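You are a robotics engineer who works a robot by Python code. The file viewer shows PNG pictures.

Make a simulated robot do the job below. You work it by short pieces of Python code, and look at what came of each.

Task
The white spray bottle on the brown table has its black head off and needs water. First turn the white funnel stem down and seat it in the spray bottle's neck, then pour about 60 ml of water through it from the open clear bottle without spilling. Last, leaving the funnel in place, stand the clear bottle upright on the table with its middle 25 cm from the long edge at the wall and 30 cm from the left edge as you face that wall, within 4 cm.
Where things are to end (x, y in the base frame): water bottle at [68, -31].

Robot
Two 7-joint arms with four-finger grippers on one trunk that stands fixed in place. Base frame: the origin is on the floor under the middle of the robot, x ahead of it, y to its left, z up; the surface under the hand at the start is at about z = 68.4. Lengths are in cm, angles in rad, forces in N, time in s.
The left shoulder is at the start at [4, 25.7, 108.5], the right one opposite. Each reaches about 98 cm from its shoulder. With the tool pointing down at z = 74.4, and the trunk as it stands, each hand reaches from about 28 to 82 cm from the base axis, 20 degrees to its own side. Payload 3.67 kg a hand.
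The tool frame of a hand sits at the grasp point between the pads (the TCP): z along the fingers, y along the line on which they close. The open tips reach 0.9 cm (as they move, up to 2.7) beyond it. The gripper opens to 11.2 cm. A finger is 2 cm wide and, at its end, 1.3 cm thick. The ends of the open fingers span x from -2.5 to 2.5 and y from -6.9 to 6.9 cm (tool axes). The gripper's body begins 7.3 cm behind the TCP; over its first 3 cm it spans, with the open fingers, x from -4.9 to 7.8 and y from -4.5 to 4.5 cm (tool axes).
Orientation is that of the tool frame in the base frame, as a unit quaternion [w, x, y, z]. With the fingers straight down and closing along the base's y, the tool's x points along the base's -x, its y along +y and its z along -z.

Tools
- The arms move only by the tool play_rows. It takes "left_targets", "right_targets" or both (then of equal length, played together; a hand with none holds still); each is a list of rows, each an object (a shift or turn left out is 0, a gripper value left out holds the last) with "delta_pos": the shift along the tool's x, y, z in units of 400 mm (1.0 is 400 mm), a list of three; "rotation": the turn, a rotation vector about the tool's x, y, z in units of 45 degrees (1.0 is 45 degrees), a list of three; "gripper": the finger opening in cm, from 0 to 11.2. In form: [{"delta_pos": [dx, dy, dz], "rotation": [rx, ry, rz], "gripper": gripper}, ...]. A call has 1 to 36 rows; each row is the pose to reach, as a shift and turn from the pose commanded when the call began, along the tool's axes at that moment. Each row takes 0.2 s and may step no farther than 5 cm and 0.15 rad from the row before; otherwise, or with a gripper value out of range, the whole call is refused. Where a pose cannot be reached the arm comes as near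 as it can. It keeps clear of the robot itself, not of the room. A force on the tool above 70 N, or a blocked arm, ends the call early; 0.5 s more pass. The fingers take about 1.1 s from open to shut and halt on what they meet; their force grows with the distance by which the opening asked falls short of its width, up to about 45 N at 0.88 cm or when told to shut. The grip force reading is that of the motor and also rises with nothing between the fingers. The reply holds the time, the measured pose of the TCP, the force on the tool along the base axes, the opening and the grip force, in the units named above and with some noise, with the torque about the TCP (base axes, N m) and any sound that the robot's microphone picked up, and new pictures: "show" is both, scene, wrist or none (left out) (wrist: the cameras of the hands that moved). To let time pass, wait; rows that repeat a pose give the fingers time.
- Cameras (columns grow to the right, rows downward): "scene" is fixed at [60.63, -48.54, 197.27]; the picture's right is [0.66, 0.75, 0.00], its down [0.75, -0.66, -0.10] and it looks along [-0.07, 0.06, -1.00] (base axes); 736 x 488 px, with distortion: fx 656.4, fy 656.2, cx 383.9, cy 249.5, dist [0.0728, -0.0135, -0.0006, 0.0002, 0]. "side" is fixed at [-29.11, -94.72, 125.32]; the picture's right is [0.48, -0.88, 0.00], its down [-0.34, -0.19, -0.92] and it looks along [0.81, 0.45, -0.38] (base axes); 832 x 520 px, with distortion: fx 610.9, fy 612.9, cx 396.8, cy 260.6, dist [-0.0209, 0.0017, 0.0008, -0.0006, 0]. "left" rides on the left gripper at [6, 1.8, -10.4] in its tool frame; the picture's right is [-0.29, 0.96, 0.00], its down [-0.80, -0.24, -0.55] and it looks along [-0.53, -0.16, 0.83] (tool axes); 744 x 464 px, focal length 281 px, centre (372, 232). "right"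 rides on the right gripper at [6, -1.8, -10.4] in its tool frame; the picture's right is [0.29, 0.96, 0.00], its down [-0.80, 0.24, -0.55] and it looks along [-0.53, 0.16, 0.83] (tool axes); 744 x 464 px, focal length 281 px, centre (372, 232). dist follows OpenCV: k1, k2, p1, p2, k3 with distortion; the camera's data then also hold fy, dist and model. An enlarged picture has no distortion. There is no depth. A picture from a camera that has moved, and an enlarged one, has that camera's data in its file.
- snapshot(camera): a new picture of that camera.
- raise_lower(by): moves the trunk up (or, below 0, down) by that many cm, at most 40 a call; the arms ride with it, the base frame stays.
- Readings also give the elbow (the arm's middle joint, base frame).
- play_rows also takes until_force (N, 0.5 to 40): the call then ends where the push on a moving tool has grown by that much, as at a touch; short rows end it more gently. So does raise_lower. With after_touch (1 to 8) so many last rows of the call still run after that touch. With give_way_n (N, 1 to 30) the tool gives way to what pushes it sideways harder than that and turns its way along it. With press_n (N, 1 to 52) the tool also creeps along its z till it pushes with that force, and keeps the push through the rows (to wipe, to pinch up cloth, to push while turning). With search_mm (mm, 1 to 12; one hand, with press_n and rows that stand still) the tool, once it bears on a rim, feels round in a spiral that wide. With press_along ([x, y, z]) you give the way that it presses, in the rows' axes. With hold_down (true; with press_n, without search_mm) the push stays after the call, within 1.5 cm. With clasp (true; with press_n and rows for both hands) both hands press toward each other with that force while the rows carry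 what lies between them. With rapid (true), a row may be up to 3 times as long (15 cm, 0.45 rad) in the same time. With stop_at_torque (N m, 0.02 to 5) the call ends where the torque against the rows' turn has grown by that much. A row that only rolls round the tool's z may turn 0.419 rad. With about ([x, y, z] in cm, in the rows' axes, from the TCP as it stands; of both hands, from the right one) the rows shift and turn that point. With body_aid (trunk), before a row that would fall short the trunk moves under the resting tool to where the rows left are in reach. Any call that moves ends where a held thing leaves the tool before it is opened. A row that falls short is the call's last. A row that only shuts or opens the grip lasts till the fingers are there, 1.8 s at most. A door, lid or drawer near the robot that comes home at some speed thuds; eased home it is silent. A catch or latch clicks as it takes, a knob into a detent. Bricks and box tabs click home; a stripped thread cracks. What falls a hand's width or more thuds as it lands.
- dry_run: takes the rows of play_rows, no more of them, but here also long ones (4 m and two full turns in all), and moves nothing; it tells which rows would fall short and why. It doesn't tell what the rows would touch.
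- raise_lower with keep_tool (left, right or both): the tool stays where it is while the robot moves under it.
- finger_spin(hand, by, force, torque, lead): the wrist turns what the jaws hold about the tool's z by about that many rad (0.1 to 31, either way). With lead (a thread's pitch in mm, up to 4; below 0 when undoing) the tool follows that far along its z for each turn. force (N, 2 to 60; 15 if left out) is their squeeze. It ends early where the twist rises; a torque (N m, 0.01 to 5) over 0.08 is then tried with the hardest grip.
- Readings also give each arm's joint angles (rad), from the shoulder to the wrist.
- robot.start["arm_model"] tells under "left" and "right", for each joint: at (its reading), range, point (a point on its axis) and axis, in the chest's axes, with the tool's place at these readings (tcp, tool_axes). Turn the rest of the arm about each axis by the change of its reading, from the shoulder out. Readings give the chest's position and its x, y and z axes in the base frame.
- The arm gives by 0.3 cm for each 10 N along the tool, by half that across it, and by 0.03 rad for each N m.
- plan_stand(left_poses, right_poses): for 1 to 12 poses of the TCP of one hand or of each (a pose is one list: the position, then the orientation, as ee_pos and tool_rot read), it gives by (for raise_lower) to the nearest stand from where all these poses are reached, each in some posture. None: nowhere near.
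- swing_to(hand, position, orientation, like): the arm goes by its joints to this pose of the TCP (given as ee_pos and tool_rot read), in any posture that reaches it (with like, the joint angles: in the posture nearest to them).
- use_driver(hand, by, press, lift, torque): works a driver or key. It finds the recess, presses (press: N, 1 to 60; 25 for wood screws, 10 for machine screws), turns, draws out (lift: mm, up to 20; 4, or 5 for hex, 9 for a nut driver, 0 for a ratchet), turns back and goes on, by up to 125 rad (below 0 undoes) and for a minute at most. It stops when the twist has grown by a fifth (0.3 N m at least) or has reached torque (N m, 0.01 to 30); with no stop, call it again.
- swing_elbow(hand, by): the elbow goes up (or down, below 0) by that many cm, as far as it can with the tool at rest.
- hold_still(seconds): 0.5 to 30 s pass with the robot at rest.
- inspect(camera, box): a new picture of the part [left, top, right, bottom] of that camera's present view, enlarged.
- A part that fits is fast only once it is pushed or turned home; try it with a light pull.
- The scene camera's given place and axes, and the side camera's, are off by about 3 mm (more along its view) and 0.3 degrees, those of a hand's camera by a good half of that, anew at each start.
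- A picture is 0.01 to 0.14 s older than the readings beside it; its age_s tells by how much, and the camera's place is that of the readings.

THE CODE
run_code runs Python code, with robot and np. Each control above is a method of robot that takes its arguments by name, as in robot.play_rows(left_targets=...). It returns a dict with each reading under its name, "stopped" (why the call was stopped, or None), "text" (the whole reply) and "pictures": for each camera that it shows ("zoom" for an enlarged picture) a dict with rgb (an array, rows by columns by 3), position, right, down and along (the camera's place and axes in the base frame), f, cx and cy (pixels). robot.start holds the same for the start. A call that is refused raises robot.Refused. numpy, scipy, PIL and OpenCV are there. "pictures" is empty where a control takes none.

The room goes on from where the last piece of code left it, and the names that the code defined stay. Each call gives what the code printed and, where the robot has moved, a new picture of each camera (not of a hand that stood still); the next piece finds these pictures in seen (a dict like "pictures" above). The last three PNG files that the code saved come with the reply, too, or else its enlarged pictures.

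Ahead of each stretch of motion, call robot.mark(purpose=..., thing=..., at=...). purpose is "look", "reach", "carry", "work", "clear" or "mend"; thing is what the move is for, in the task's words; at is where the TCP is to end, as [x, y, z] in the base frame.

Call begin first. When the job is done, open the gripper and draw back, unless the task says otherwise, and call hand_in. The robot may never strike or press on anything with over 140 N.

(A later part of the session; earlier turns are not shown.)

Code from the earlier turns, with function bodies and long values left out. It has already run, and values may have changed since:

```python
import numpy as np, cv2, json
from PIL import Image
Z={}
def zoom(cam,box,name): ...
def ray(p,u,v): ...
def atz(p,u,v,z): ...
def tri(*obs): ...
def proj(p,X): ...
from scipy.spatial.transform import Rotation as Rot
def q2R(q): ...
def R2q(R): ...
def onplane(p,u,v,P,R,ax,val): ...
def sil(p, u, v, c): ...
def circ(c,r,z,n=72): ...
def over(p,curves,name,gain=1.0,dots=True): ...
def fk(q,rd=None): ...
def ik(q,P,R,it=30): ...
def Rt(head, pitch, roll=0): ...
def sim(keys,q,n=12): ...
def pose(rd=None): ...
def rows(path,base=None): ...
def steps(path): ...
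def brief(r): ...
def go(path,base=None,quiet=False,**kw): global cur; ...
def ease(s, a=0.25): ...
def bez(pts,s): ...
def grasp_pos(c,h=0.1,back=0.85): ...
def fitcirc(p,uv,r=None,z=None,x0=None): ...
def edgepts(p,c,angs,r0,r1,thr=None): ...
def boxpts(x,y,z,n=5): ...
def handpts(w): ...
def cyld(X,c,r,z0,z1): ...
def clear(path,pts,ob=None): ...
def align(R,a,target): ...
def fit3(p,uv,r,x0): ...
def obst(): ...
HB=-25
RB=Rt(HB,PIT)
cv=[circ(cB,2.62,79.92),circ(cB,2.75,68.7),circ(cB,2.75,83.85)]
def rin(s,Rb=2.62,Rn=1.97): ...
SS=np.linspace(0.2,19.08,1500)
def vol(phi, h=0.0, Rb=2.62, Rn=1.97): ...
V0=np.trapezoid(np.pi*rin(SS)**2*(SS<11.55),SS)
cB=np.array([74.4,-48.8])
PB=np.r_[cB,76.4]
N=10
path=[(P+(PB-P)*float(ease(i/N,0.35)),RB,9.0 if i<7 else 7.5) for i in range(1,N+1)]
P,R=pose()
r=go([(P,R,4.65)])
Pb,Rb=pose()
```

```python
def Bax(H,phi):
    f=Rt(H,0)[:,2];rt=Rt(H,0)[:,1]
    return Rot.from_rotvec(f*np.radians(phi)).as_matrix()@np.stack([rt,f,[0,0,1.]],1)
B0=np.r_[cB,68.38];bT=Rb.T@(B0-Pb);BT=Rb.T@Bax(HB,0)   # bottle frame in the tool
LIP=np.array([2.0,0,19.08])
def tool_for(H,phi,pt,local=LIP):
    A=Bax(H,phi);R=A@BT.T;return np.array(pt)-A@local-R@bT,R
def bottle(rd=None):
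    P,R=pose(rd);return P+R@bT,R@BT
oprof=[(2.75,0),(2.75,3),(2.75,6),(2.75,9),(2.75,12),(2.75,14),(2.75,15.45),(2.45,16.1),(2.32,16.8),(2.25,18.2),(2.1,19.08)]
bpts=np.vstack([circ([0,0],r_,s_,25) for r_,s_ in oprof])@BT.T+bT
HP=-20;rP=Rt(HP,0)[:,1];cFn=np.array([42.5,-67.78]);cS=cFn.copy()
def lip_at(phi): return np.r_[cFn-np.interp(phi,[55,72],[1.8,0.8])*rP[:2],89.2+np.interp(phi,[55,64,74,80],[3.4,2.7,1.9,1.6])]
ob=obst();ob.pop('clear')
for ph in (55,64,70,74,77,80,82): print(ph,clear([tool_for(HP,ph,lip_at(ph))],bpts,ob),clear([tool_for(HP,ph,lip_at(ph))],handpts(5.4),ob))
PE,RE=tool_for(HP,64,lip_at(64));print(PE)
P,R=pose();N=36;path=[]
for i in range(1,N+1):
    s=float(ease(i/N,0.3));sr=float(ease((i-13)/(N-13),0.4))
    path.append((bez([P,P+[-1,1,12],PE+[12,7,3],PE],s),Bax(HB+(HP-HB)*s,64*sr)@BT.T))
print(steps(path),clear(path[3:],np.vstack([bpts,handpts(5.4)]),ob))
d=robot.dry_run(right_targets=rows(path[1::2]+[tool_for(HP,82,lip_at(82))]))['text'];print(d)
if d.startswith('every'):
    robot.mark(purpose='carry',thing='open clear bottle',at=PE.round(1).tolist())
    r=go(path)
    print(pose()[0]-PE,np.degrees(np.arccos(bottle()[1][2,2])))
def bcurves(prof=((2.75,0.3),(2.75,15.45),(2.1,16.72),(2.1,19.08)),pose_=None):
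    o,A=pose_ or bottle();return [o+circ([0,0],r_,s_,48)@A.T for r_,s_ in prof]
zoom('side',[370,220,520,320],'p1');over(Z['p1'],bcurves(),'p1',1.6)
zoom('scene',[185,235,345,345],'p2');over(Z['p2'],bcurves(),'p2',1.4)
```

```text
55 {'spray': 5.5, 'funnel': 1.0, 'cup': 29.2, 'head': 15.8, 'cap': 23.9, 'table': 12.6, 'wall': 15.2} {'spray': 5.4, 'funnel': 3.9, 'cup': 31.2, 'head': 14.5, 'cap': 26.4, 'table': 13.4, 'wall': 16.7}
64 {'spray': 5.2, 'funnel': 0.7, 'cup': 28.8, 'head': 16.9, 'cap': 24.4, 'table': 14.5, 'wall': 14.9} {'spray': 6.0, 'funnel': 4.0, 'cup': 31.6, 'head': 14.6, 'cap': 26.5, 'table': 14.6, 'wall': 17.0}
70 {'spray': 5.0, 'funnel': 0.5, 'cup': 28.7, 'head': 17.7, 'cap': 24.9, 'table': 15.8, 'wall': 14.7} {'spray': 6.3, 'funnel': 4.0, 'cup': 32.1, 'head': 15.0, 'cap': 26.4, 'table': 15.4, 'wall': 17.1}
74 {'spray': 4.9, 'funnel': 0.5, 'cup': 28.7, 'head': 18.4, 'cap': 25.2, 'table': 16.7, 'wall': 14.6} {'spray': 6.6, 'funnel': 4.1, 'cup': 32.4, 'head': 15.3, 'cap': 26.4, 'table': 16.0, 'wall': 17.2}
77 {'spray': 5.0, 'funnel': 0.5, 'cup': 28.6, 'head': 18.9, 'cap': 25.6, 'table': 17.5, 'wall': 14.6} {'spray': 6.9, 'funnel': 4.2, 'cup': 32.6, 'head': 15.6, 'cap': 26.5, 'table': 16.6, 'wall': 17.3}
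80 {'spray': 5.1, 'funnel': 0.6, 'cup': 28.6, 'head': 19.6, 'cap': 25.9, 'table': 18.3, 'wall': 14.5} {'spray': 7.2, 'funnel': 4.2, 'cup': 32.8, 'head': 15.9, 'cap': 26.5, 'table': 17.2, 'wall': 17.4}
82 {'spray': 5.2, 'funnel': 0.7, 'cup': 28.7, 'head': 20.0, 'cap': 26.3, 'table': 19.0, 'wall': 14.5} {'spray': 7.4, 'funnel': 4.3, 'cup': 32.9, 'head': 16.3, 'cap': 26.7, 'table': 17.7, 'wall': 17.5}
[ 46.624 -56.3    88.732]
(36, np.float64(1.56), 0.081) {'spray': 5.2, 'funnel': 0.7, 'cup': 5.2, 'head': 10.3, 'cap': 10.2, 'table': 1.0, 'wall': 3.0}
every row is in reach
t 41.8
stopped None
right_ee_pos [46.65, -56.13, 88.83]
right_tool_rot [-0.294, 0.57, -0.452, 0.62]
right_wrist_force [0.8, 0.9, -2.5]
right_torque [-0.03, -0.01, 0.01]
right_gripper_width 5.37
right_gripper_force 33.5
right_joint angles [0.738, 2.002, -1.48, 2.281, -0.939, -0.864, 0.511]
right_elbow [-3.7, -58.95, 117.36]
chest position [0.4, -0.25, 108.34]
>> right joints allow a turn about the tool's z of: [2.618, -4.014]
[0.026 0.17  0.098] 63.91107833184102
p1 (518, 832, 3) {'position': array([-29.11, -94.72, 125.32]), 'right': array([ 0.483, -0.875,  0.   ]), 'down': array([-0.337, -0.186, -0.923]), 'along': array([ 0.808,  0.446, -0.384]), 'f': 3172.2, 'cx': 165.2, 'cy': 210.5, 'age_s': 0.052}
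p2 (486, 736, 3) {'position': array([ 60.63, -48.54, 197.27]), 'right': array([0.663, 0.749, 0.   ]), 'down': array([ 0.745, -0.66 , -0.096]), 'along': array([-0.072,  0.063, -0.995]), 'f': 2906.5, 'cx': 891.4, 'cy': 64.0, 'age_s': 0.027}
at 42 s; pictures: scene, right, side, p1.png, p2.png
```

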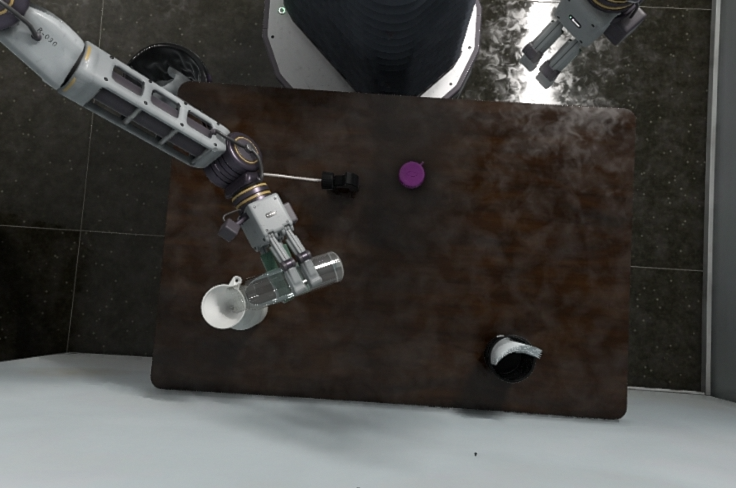

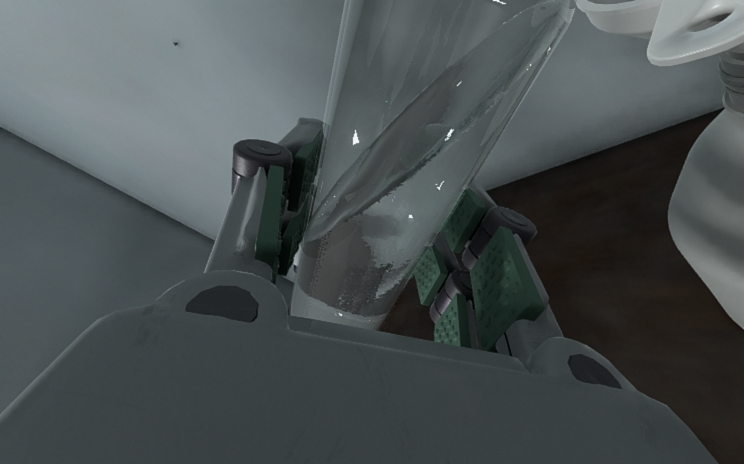

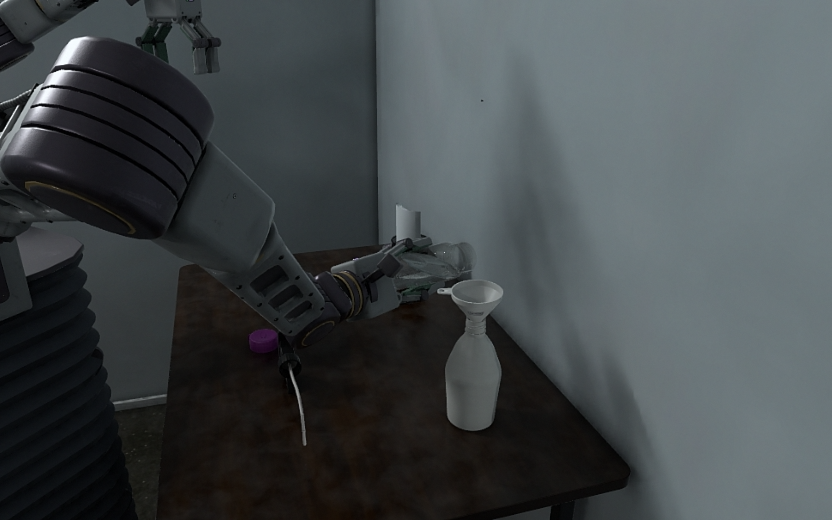

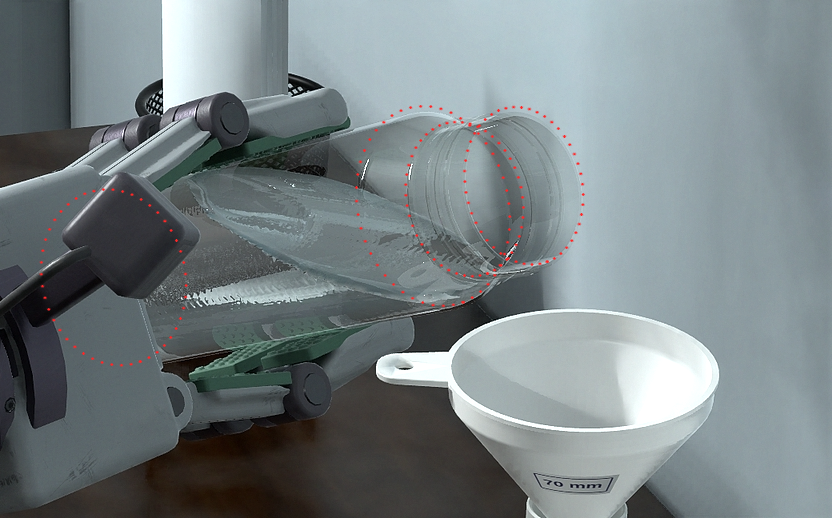

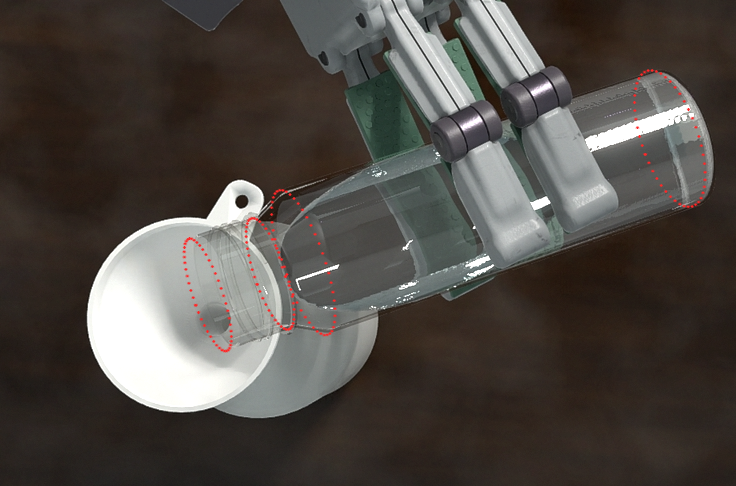

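```python
robot.mark(purpose='work',thing='pour water from the clear bottle through the funnel',at=tool_for(HP,79.5,lip_at(79.5))[0].round(1).tolist())
r=robot.hold_still(seconds=3);cur=r;brief(r);W0=r
def volp(A,lev):
    c=A[2,2];s_=np.sqrt(1-c*c);r_=rin(SS);d=np.clip((lev-SS*c)/max(s_,1e-6)/r_,-1,1)
    return np.trapezoid(r_**2*(np.pi/2+np.arcsin(d)+d*np.sqrt(1-d*d)),SS)
from scipy.optimize import brentq
def wline(o,A,V,n=70):
    lev=brentq(lambda l:volp(A,l)-V,-5,25)
    e3=A[:,2];up=np.array([0,0,1.])-e3*e3[2];sn=np.linalg.norm(up);up/=sn;sd=np.cross(e3,up)
    ss=np.linspace(0.2,19.08,n);d=(lev-ss*e3[2])/sn;r_=rin(ss);ok=abs(d)<r_
    w=np.sqrt(r_[ok]**2-d[ok]**2);c=o+np.outer(ss[ok],e3)+np.outer(d[ok],up)
    return np.vstack([c+np.outer(w,sd),c-np.outer(w,sd)])
# the bottle as the hand camera sees it
uv=[(38,115),(60,68),(140,46),(260,60),(400,98),(540,165),(640,240),(693,330),(675,378),(600,403),(500,400),(400,377),(280,332),(160,262),(80,195)]
xh,e=fit3(Z['r11'],uv,2.62,[74.4,-48.8,80.2]);print(xh,e)
offH=Rb.T@(xh-np.r_[cB,79.93]);print(offH)
def look(V,tag=''):
    o,A=bottle();R=pose()[1]
    zoom('side',[395,225,515,320],'q1');zoom('scene',[195,240,350,340],'q2');zoom('right',[270,0,620,330],'q3')
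    for n,off,g in (('q1',np.array([0,0.05,-0.2]),1.6),('q2',np.array([0.03,0.22,0]),1.4),('q3',R@offH,1.7)):
        over(Z[n],[wline(o+off,A,V)],n,g)
look(V0)
```

```text
t 45.4
stopped None
right_ee_pos [46.65, -56.14, 88.81]
right_tool_rot [-0.294, 0.57, -0.452, 0.62]
right_wrist_force [-0.8, 0.1, -2.5]
right_torque [-0.02, 0.05, 0.0]
right_gripper_width 5.37
right_gripper_force 32.6
right_joint angles [0.737, 2.0, -1.48, 2.281, -0.939, -0.864, 0.51]
right_elbow [-3.7, -58.95, 117.36]
chest position [0.4, -0.25, 108.34]
[ 74.335 -48.561  80.262] 2.566852274701451
[ 0.308 -0.188 -0.203]
q1 (518, 832, 3) {'position': array([-29.11, -94.72, 125.32]), 'right': array([ 0.483, -0.875,  0.   ]), 'down': array([-0.337, -0.186, -0.923]), 'along': array([ 0.808,  0.446, -0.384]), 'f': 3338.9, 'cx': 97.3, 'cy': 194.3, 'age_s': 0.032}
q2 (486, 736, 3) {'position': array([ 60.63, -48.54, 197.27]), 'right': array([0.663, 0.749, 0.   ]), 'down': array([ 0.745, -0.66 , -0.096]), 'along': array([-0.072,  0.063, -0.995]), 'f': 3137.4, 'cx': 897.7, 'cy': 49.7, 'age_s': 0.039}
q3 (464, 744, 3) {'position': array([ 35.82, -58.28,  93.65]), 'right': array([-0.198, -0.656, -0.729]), 'down': array([-0.433,  0.725, -0.536]), 'along': array([ 0.88 ,  0.21 , -0.427]), 'f': 395.0, 'cx': 269.4, 'cy': 326.2, 'age_s': 0.055}
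at 45 s; pictures: scene, side, q1.png, q2.png, q3.png
```

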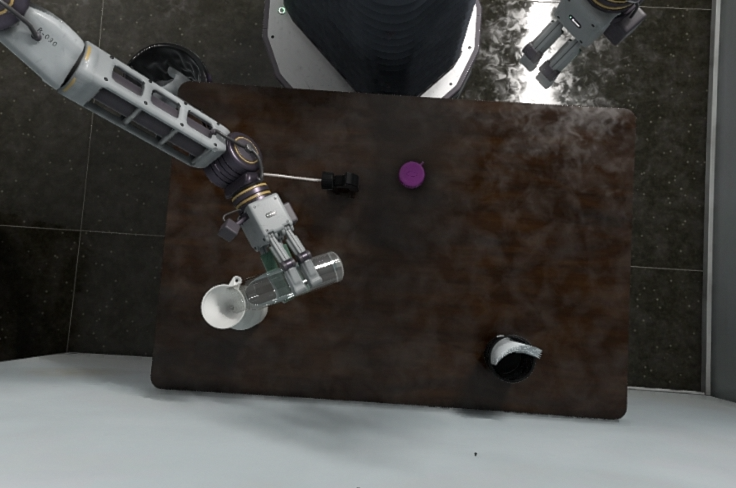

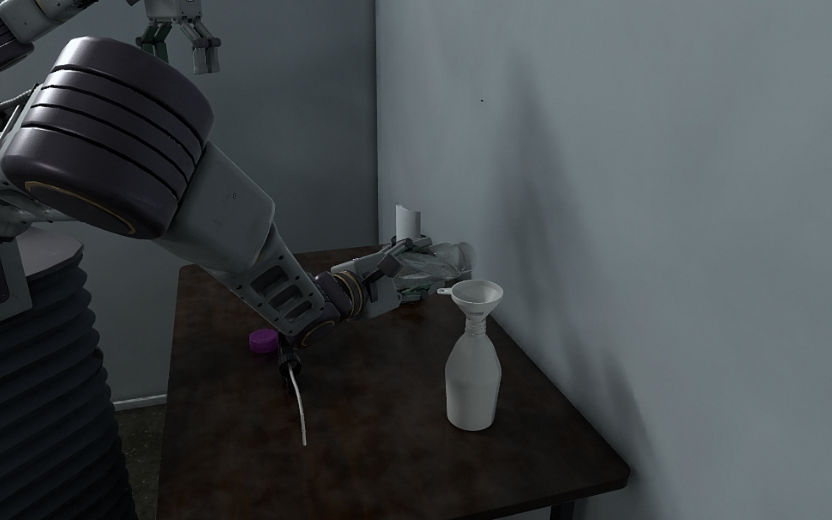

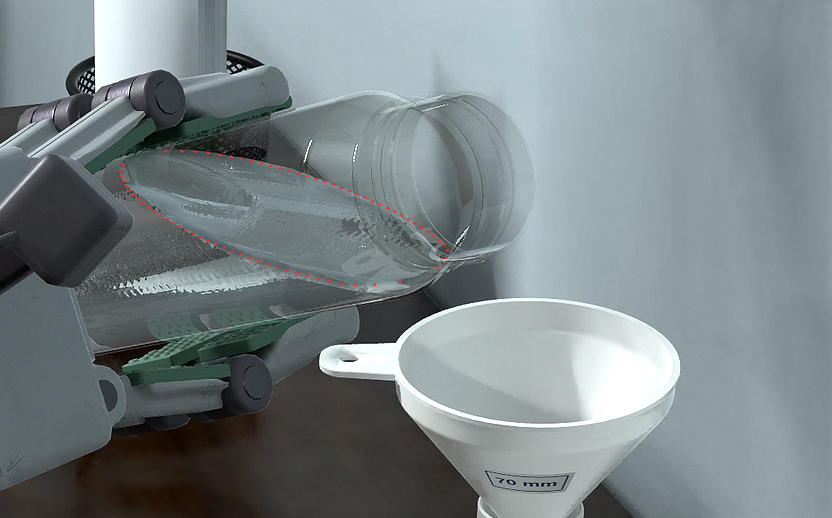

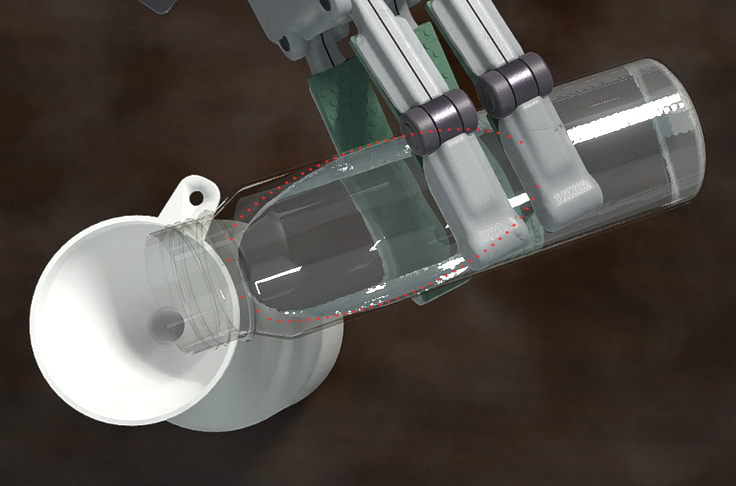

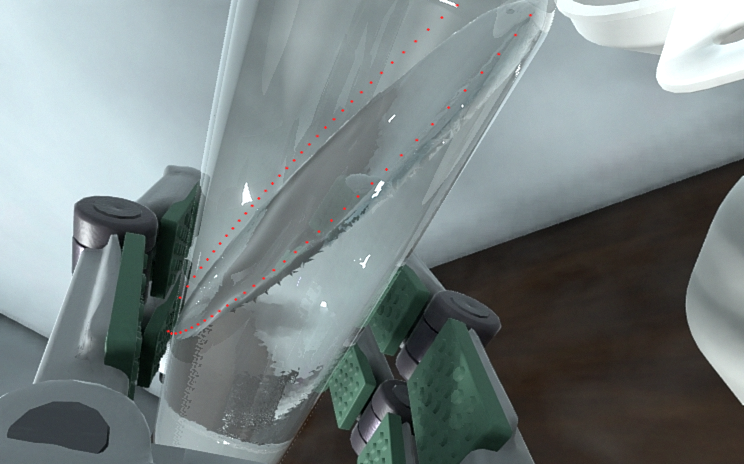

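```python
o,A=bottle();R=pose()[1]
def oncyl(p,u,v,o,A,r=2.62):
    c,d=ray(p,u,v);cl=A.T@(c-o);dl=A.T@d
    a=dl[:2]@dl[:2];b=cl[:2]@dl[:2];cc=cl[:2]@cl[:2]-r*r;D=b*b-a*cc
    if D<0:return None
    return [(round(float((cl+t*dl)[2]),2),round(float((c+t*d)[2]-o[2]),2)) for t in ((-b-np.sqrt(D))/a,(-b+np.sqrt(D))/a)]
print('model level',brentq(lambda l:volp(A,l)-V0,-5,25))
oh=o+R@offH
print('near',[oncyl(Z['q3'],u,v,oh,A)[0] for u,v in [(215,322),(280,275),(350,222),(420,160),(480,90)]])
print('far',[oncyl(Z['q3'],u,v,oh,A)[1] for u,v in [(222,255),(290,175),(360,105),(430,50),(490,12)]])
zoom('right',[380,0,600,140],'q4');over(Z['q4'],[oh+circ([0,0],2.75,s_,90)@A.T for s_ in (11,13,15.45)],'q4',1.8)
zoom('right',[280,110,500,270],'q5');over(Z['q5'],[oh+circ([0,0],2.75,s_,90)@A.T for s_ in (6,)],'q5',1.8)
zoom('side',[398,240,480,290],'q6');over(Z['q6'],[],'q6',2.0)
```

```text
model level 5.092774623226324
near [(8.57, 4.94), (10.53, 4.92), (12.02, 4.8), (13.31, 4.71), (14.49, 4.82)]
far [(7.64, 4.72), (10.69, 4.85), (13.05, 4.87), (14.65, 4.77), (15.57, 4.68)]
q4 (464, 744, 3) {'position': array([ 35.82, -58.28,  93.65]), 'right': array([-0.198, -0.656, -0.729]), 'down': array([-0.433,  0.725, -0.536]), 'along': array([ 0.88 ,  0.21 , -0.427]), 'f': 931.1, 'cx': -19.1, 'cy': 768.9, 'age_s': 0.055}
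q5 (464, 744, 3) {'position': array([ 35.82, -58.28,  93.65]), 'right': array([-0.198, -0.656, -0.729]), 'down': array([-0.433,  0.725, -0.536]), 'along': array([ 0.88 ,  0.21 , -0.427]), 'f': 814.7, 'cx': 319.8, 'cy': 353.8, 'age_s': 0.055}
q6 (518, 832, 3) {'position': array([-29.11, -94.72, 125.32]), 'right': array([ 0.483, -0.875,  0.   ]), 'down': array([-0.337, -0.186, -0.923]), 'along': array([ 0.808,  0.446, -0.384]), 'f': 6194.8, 'cx': -12.3, 'cy': 214.7, 'age_s': 0.032}
at 45 s; pictures: q4.png, q5.png, q6.png
```

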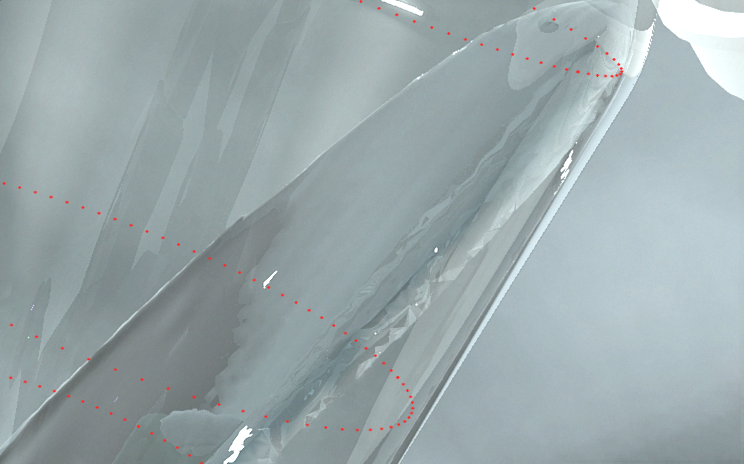

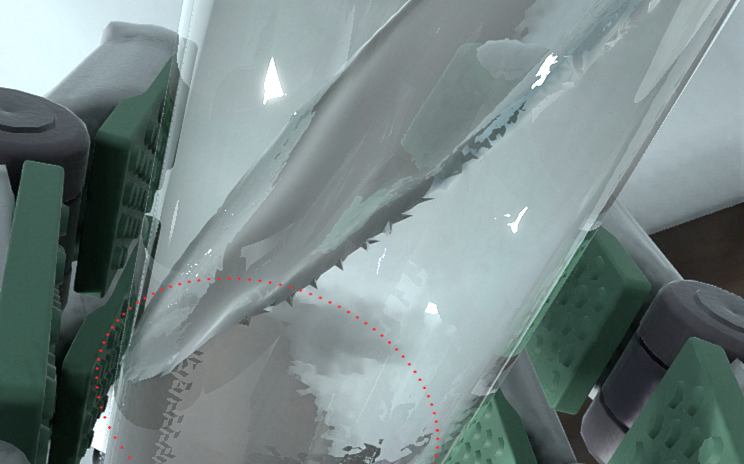

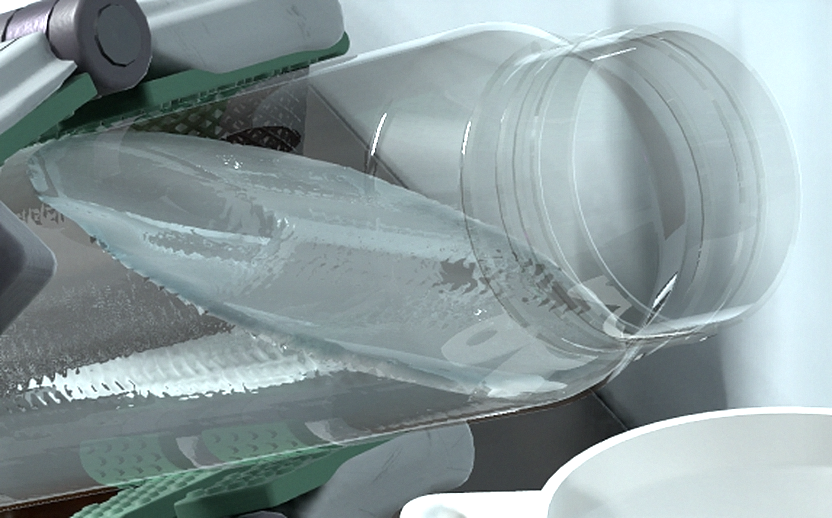

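```python
cA=np.array([-0.53,0.16,0.833]);cA/=np.linalg.norm(cA);cR=np.array([0.2876,0.9577,0.]);cR-=cA*(cR@cA);cR/=np.linalg.norm(cR);cD=np.cross(cA,cR)
def fixcam(p,P,R):
    q=dict(p);q['position']=P+R@np.array([6,-1.8,-10.4]);q['right']=R@cR;q['down']=R@cD;q['along']=R@cA;return q
print(Rb.T@(Z['r11']['position']-Pb),pose()[1].T@(Z['q3']['position']-pose()[0]))
p11=fixcam(Z['r11'],Pb,Rb)
xh,e=fitcirc(p11,uv,r=2.62,x0=[74.4,-48.8,80.2]);print(xh,e)
offH=Rb.T@(xh-np.r_[cB,79.93]);print(offH)
P,R=pose();o,A=bottle();oh=o+R@offH
q3=fixcam(Z['q3'],P,R)
print('near',[oncyl(q3,u,v,oh,A)[0] for u,v in [(215,322),(280,275),(350,222),(420,160),(480,90)]])
print('far',[oncyl(q3,u,v,oh,A)[1] for u,v in [(222,255),(290,175),(360,105),(430,50),(490,12)]])
over(q3,[wline(oh,A,V0)]+[oh+circ([0,0],2.75,s_,60)@A.T for s_ in (3,15.45)],'q3',1.7)
def look(V,tag=''):
    o,A=bottle();P,R=pose()
    zoom('side',[395,225,515,320],'q1');zoom('scene',[195,240,350,340],'q2');zoom('right',[270,0,620,330],'q3');Z['q3']=fixcam(Z['q3'],P,R)
    for n,off,g in (('q1',np.array([0,0.05,-0.2]),1.6),('q2',np.array([0.03,0.22,0]),1.4),('q3',R@offH,1.7)):
        over(Z[n],[wline(o+off,A,V,45)],n,g)
```

```text
[  6.097  -2.001 -10.349] [  5.938  -1.807 -10.333]
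[ 74.167 -48.683  80.217] 0.04218295034776576
[ 0.248 -0.007 -0.297]
near [(8.61, 5.13), (10.64, 5.14), (12.15, 5.04), (13.45, 4.99), (14.6, 5.14)]
far [(7.87, 5.0), (10.81, 5.09), (13.15, 5.08), (14.75, 4.94), (15.68, 4.83)]
at 45 s; pictures: q3.png
```

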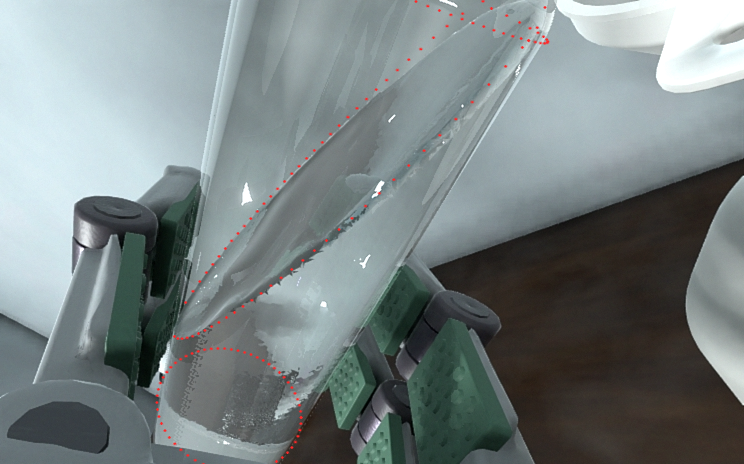

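```python
def lip_at(phi): return np.r_[cFn-np.interp(phi,[55,72],[1.8,0.8])*rP[:2],89.2+np.interp(phi,[55,64,74,80],[3.5,2.8,2.1,1.8])]
def tilt(): return float(np.degrees(np.arccos(bottle()[1][2,2])))
phs=[64.3,65,66,67.2,68.4,69.6,70.7,71.7,72.6,73.3,73.9,74.4,74.8,75.2,75.6,76,76.3,76.6,76.9,77.2,77.4,77.5]
r=go([tool_for(HP,ph,lip_at(ph)) for ph in phs])
o,A=bottle();print(tilt(),o+A@LIP,lip_at(77.5))
look(V0-15)
```

```text
t 49.9
stopped None
right_ee_pos [46.67, -56.36, 90.54]
right_tool_rot [-0.376, 0.509, -0.505, 0.587]
right_wrist_force [0.2, -0.5, -2.5]
right_torque [-0.01, 0.0, -0.02]
right_gripper_width 5.37
right_gripper_force 32.5
right_joint angles [0.787, 2.032, -1.497, 2.288, -0.981, -0.84, 0.78]
right_elbow [-4.74, -58.49, 117.59]
chest position [0.4, -0.25, 108.34]
>> right joints allow a turn about the tool's z of: [4.014, -4.363]
77.63893638625453 [ 42.852 -67.066  91.041] [ 42.774 -67.028  91.125]
q1 (518, 832, 3) {'position': array([-29.11, -94.72, 125.32]), 'right': array([ 0.483, -0.875,  0.   ]), 'down': array([-0.337, -0.186, -0.923]), 'along': array([ 0.808,  0.446, -0.384]), 'f': 3338.9, 'cx': 97.3, 'cy': 194.3, 'age_s': 0.027}
q2 (486, 736, 3) {'position': array([ 60.63, -48.54, 197.27]), 'right': array([0.663, 0.749, 0.   ]), 'down': array([ 0.745, -0.66 , -0.096]), 'along': array([-0.072,  0.063, -0.995]), 'f': 3137.4, 'cx': 897.7, 'cy': 49.7, 'age_s': 0.039}
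q3 (464, 744, 3) {'position': array([ 35.43, -59.6 ,  93.87]), 'right': array([-0.128, -0.474, -0.871]), 'down': array([-0.4  ,  0.828, -0.392]), 'along': array([ 0.908,  0.298, -0.296]), 'f': 395.0, 'cx': 269.4, 'cy': 326.2, 'age_s': 0.041}
at 52 s; pictures: scene, right, side, q1.png, q2.png, q3.png
```

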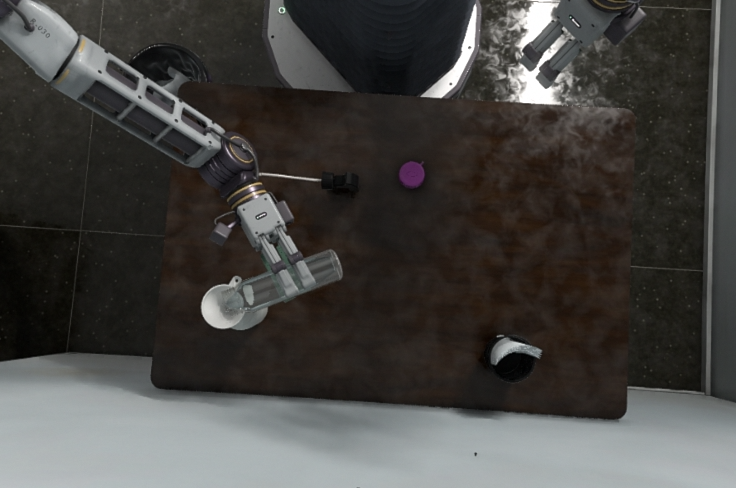

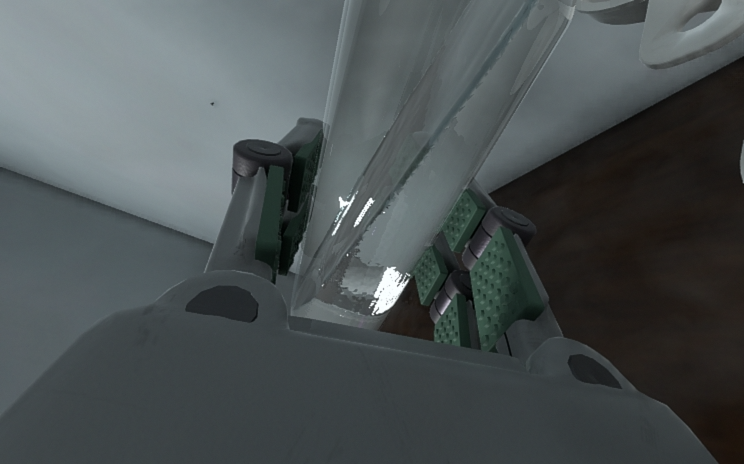

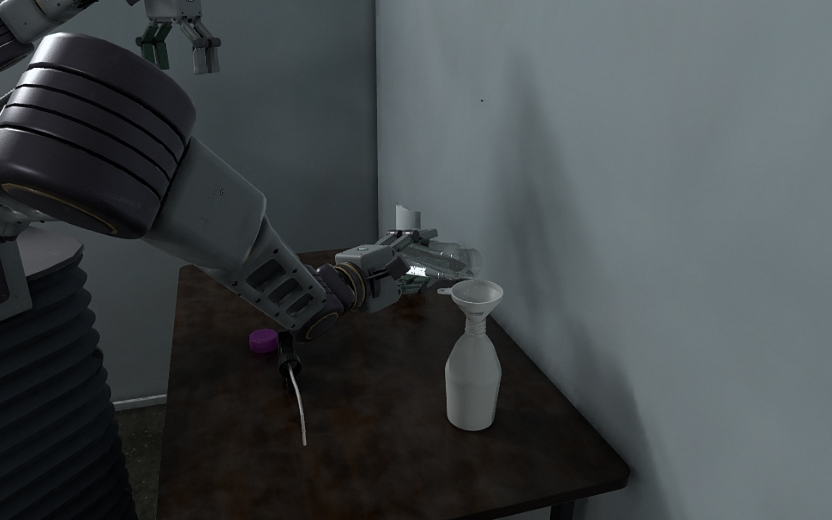

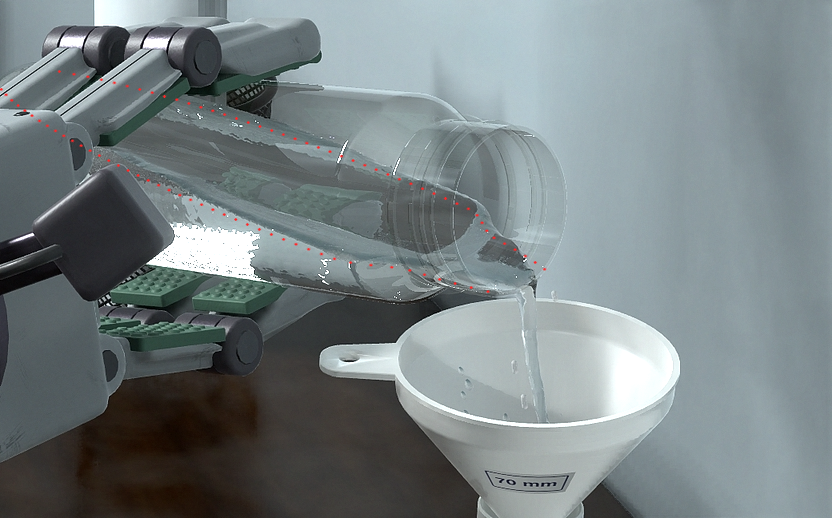

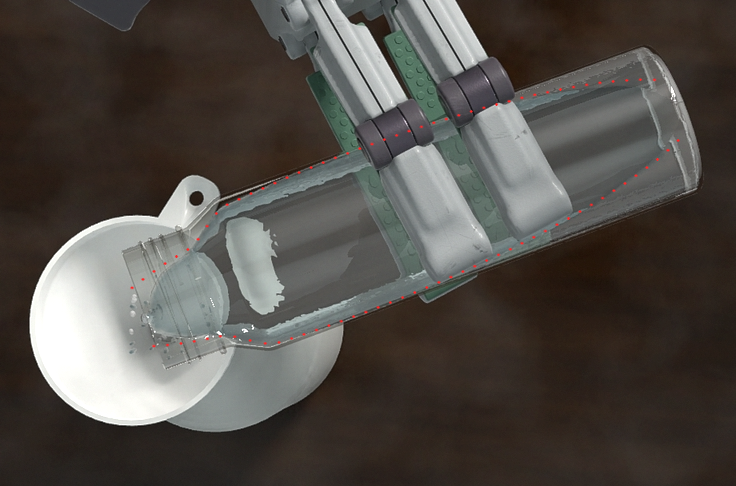

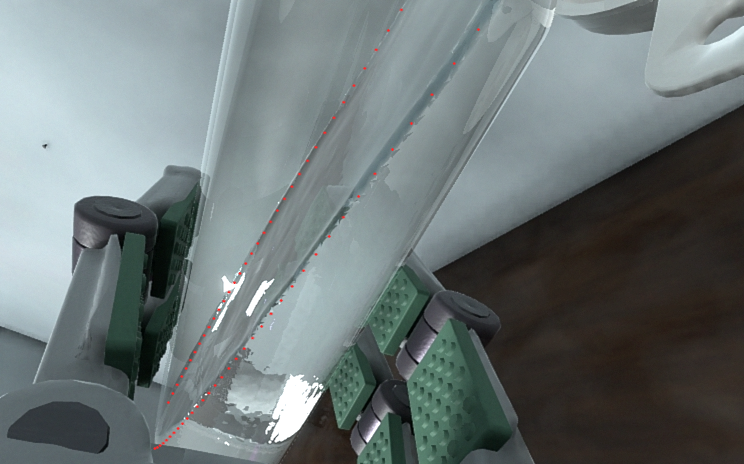

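```python
look(V0-25)
def unwrap(p,oh,A,side_,s=(6,14.5),lev=None,span=0.9):
    # picture of the wall: columns along the bottle, rows by height
    e3=A[:,2];up=np.array([0,0,1.])-e3*e3[2];sn=np.linalg.norm(up);up/=sn;sd=np.cross(e3,up)
    if (p['position']-oh)@sd*side_<0: sd=-sd
    ss=np.linspace(*s,360);ll=np.linspace(lev+span,lev-span,361)
    S,L=np.meshgrid(ss,ll);d=np.clip((L-S*e3[2])/sn,-2.61,2.61);w=np.sqrt(2.62**2-d*d)
    X=oh+S[...,None]*e3+d[...,None]*up+w[...,None]*sd
    U=proj(p,X.reshape(-1,3)).reshape(361,360,2).astype(np.float32)
    return cv2.remap(p['rgb'],U[...,0],U[...,1],cv2.INTER_CUBIC),ll
def gauge(p,Vg,name='g'):
    P,R=pose();o,A=bottle();oh=o+R@offH
    lev=brentq(lambda l:volp(A,l)-(V0-Vg),-5,25)
    a,ll=unwrap(p,oh,A,1,lev=lev);b,_=unwrap(p,oh,A,-1,lev=lev)
    im=np.hstack([a,b]).astype(float);im=np.clip((im-np.percentile(im,1))/(np.percentile(im,93)-np.percentile(im,1))*215,0,255).astype(np.uint8).copy()
    for v in range(-20,121,10):
        l=brentq(lambda l:volp(A,l)-(V0-v),-5,25);y=int(round(np.interp(l,ll[::-1],np.arange(361)[::-1],left=999,right=-99)))
        for x in (0,170,345,530,700): cv2.line(im,(x,y),(x+20,y),(255,0,0),1)
        cv2.putText(im,str(v),(370,y+4),0,0.4,(255,0,0),1)
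    Image.fromarray(im).save(name+'.png')
gauge(Z['q3'],25,'q3')
```

```text
q1 (518, 832, 3) {'position': array([-29.11, -94.72, 125.32]), 'right': array([ 0.483, -0.875,  0.   ]), 'down': array([-0.337, -0.186, -0.923]), 'along': array([ 0.808,  0.446, -0.384]), 'f': 3338.9, 'cx': 97.3, 'cy': 194.3, 'age_s': 0.049}
q2 (486, 736, 3) {'position': array([ 60.63, -48.54, 197.27]), 'right': array([0.663, 0.749, 0.   ]), 'down': array([ 0.745, -0.66 , -0.096]), 'along': array([-0.072,  0.063, -0.995]), 'f': 3137.4, 'cx': 897.7, 'cy': 49.7, 'age_s': 0.048}
q3 (464, 744, 3) {'position': array([ 35.43, -59.6 ,  93.87]), 'right': array([-0.128, -0.474, -0.871]), 'down': array([-0.4  ,  0.828, -0.392]), 'along': array([ 0.908,  0.298, -0.296]), 'f': 395.0, 'cx': 269.4, 'cy': 326.2, 'age_s': 0.029}
at 56 s; pictures: q1.png, q2.png, q3.png
```

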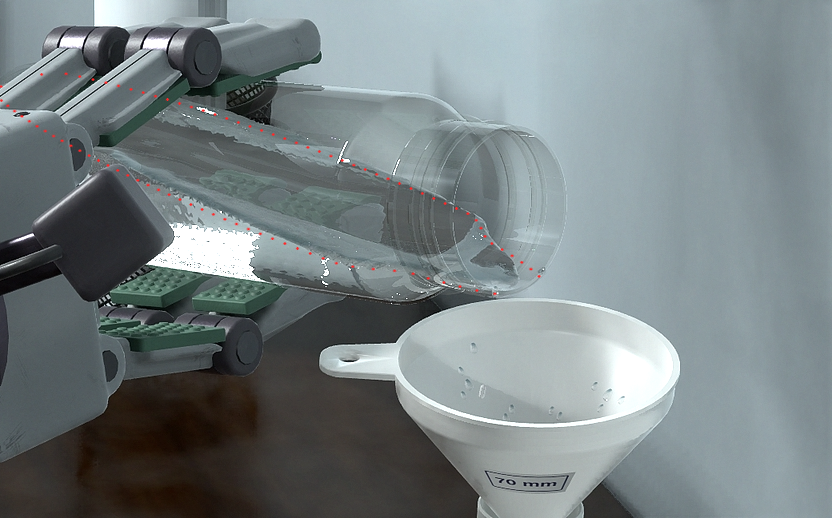

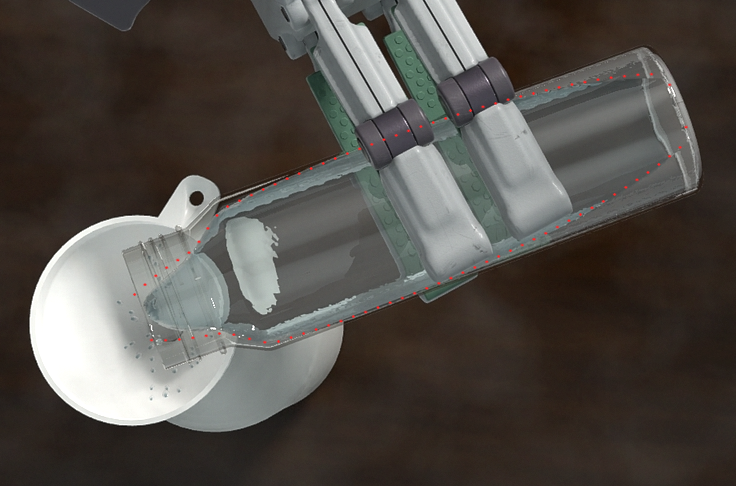

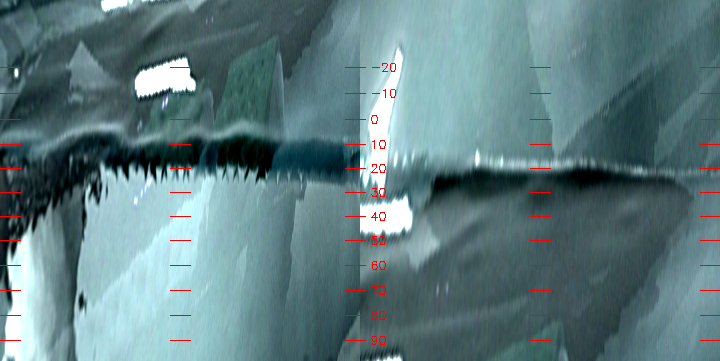

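```python
keep=cur;cur=W0
gauge(q3,0,'g0')
cur=keep
zoom('right',[330,40,560,260],'q7');Z['q7']=fixcam(Z['q7'],*pose());gauge(Z['q7'],25,'g1')
zoom('scene',[300,242,350,292],'q8');o,A=bottle()
over(Z['q8'],[wline(o+np.array([0.03,0.22,0]),A,V0-v,120) for v in (20,40)]+bcurves(pose_=(o+np.array([0.03,0.22,0]),A))[:1],'q8',1.8)
```

```text
q7 (464, 744, 3) {'position': array([ 35.43, -59.6 ,  93.87]), 'right': array([-0.128, -0.474, -0.871]), 'down': array([-0.4  ,  0.828, -0.392]), 'along': array([ 0.908,  0.298, -0.296]), 'f': 592.5, 'cx': 218.0, 'cy': 404.9, 'age_s': 0.028}
q8 (486, 736, 3) {'position': array([ 60.63, -48.54, 197.27]), 'right': array([0.663, 0.749, 0.   ]), 'down': array([ 0.745, -0.66 , -0.096]), 'along': array([-0.072,  0.063, -0.995]), 'f': 6382.9, 'cx': 940.1, 'cy': 73.0, 'age_s': 0.055}
at 60 s; pictures: q7.png, g1.png, q8.png
```

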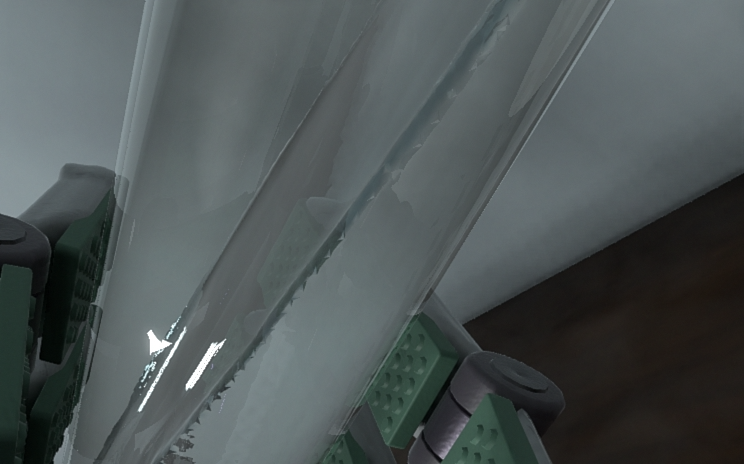

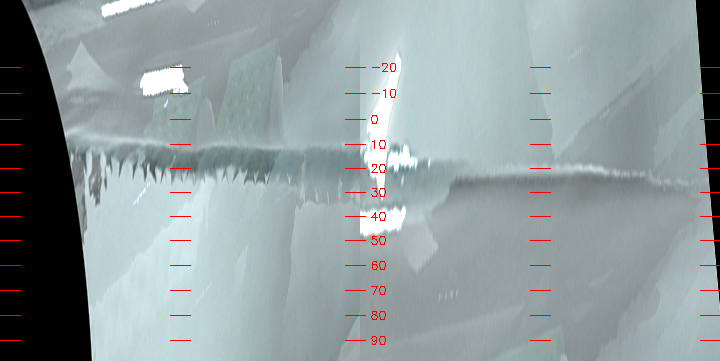

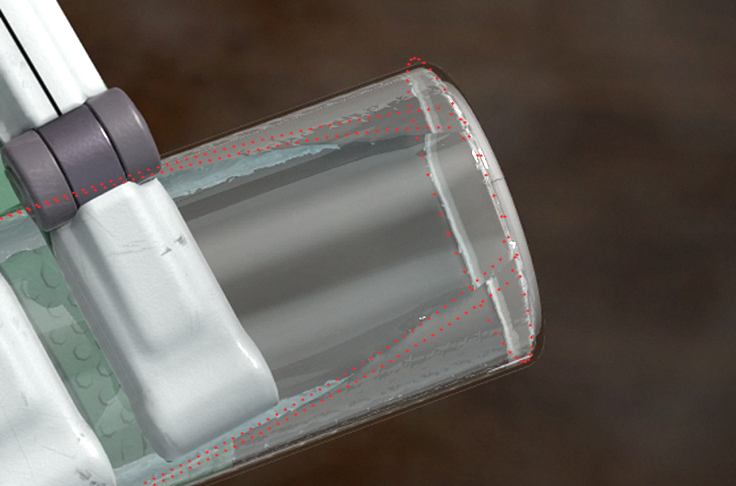

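View /workdir/runs/start0/g0.png

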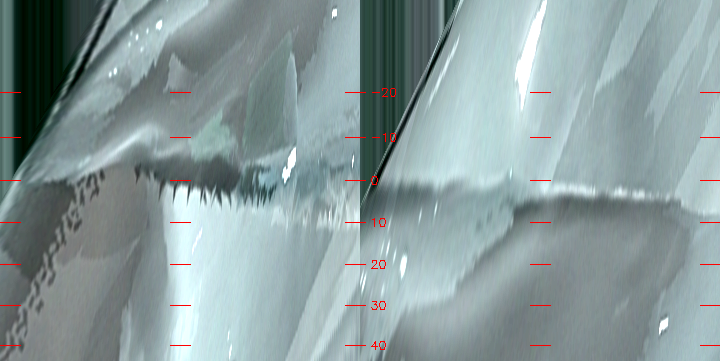

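```python
t0=tilt()
phs=[t0+(80.2-t0)*min(1,i/18) for i in range(1,19)]
r=go([tool_for(HP,ph,lip_at(ph)) for ph in phs],quiet=True);print(r['stopped'],tilt())
zoom('side',[425,235,515,320],'q9')
r=robot.hold_still(seconds=3);cur=r;brief(r);print(tilt())
zoom('right',[270,0,620,330],'q3');Z['q3']=fixcam(Z['q3'],*pose())
zoom('side',[395,225,515,320],'q1')
over(Z['q9'],[],'q9',1.6);o,A=bottle();over(Z['q1'],[wline(o+np.array([0,0.05,-0.2]),A,V0-60,45)],'q1',1.6);gauge(Z['q3'],60,'g2')
```

```text
None 79.98215267461914
q9 (518, 832, 3) {'position': array([-29.11, -94.72, 125.32]), 'right': array([ 0.483, -0.875,  0.   ]), 'down': array([-0.337, -0.186, -0.923]), 'along': array([ 0.808,  0.446, -0.384]), 'f': 3730.9, 'cx': -31.7, 'cy': 156.2, 'age_s': 0.039}
t 69.0
stopped None
right_ee_pos [46.49, -56.31, 91.07]
right_tool_rot [-0.391, 0.495, -0.511, 0.584]
right_wrist_force [-0.5, -0.1, -2.2]
right_torque [-0.02, 0.02, 0.0]
right_gripper_width 5.37
right_gripper_force 32.6
right_joint angles [0.796, 2.037, -1.503, 2.292, -0.99, -0.845, 0.826]
right_elbow [-5.39, -58.5, 117.79]
chest position [0.39, -0.24, 108.34]
80.0403879921311
q3 (464, 744, 3) {'position': array([ 35.43, -59.64,  94.05]), 'right': array([-0.107, -0.442, -0.89 ]), 'down': array([-0.392,  0.842, -0.371]), 'along': array([ 0.914,  0.309, -0.264]), 'f': 395.0, 'cx': 269.4, 'cy': 326.2, 'age_s': 0.023}
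q1 (518, 832, 3) {'position': array([-29.11, -94.72, 125.32]), 'right': array([ 0.483, -0.875,  0.   ]), 'down': array([-0.337, -0.186, -0.923]), 'along': array([ 0.808,  0.446, -0.384]), 'f': 3338.9, 'cx': 97.3, 'cy': 194.3, 'age_s': 0.046}
at 70 s; pictures: scene, right, side, q9.png, q1.png, g2.png
```

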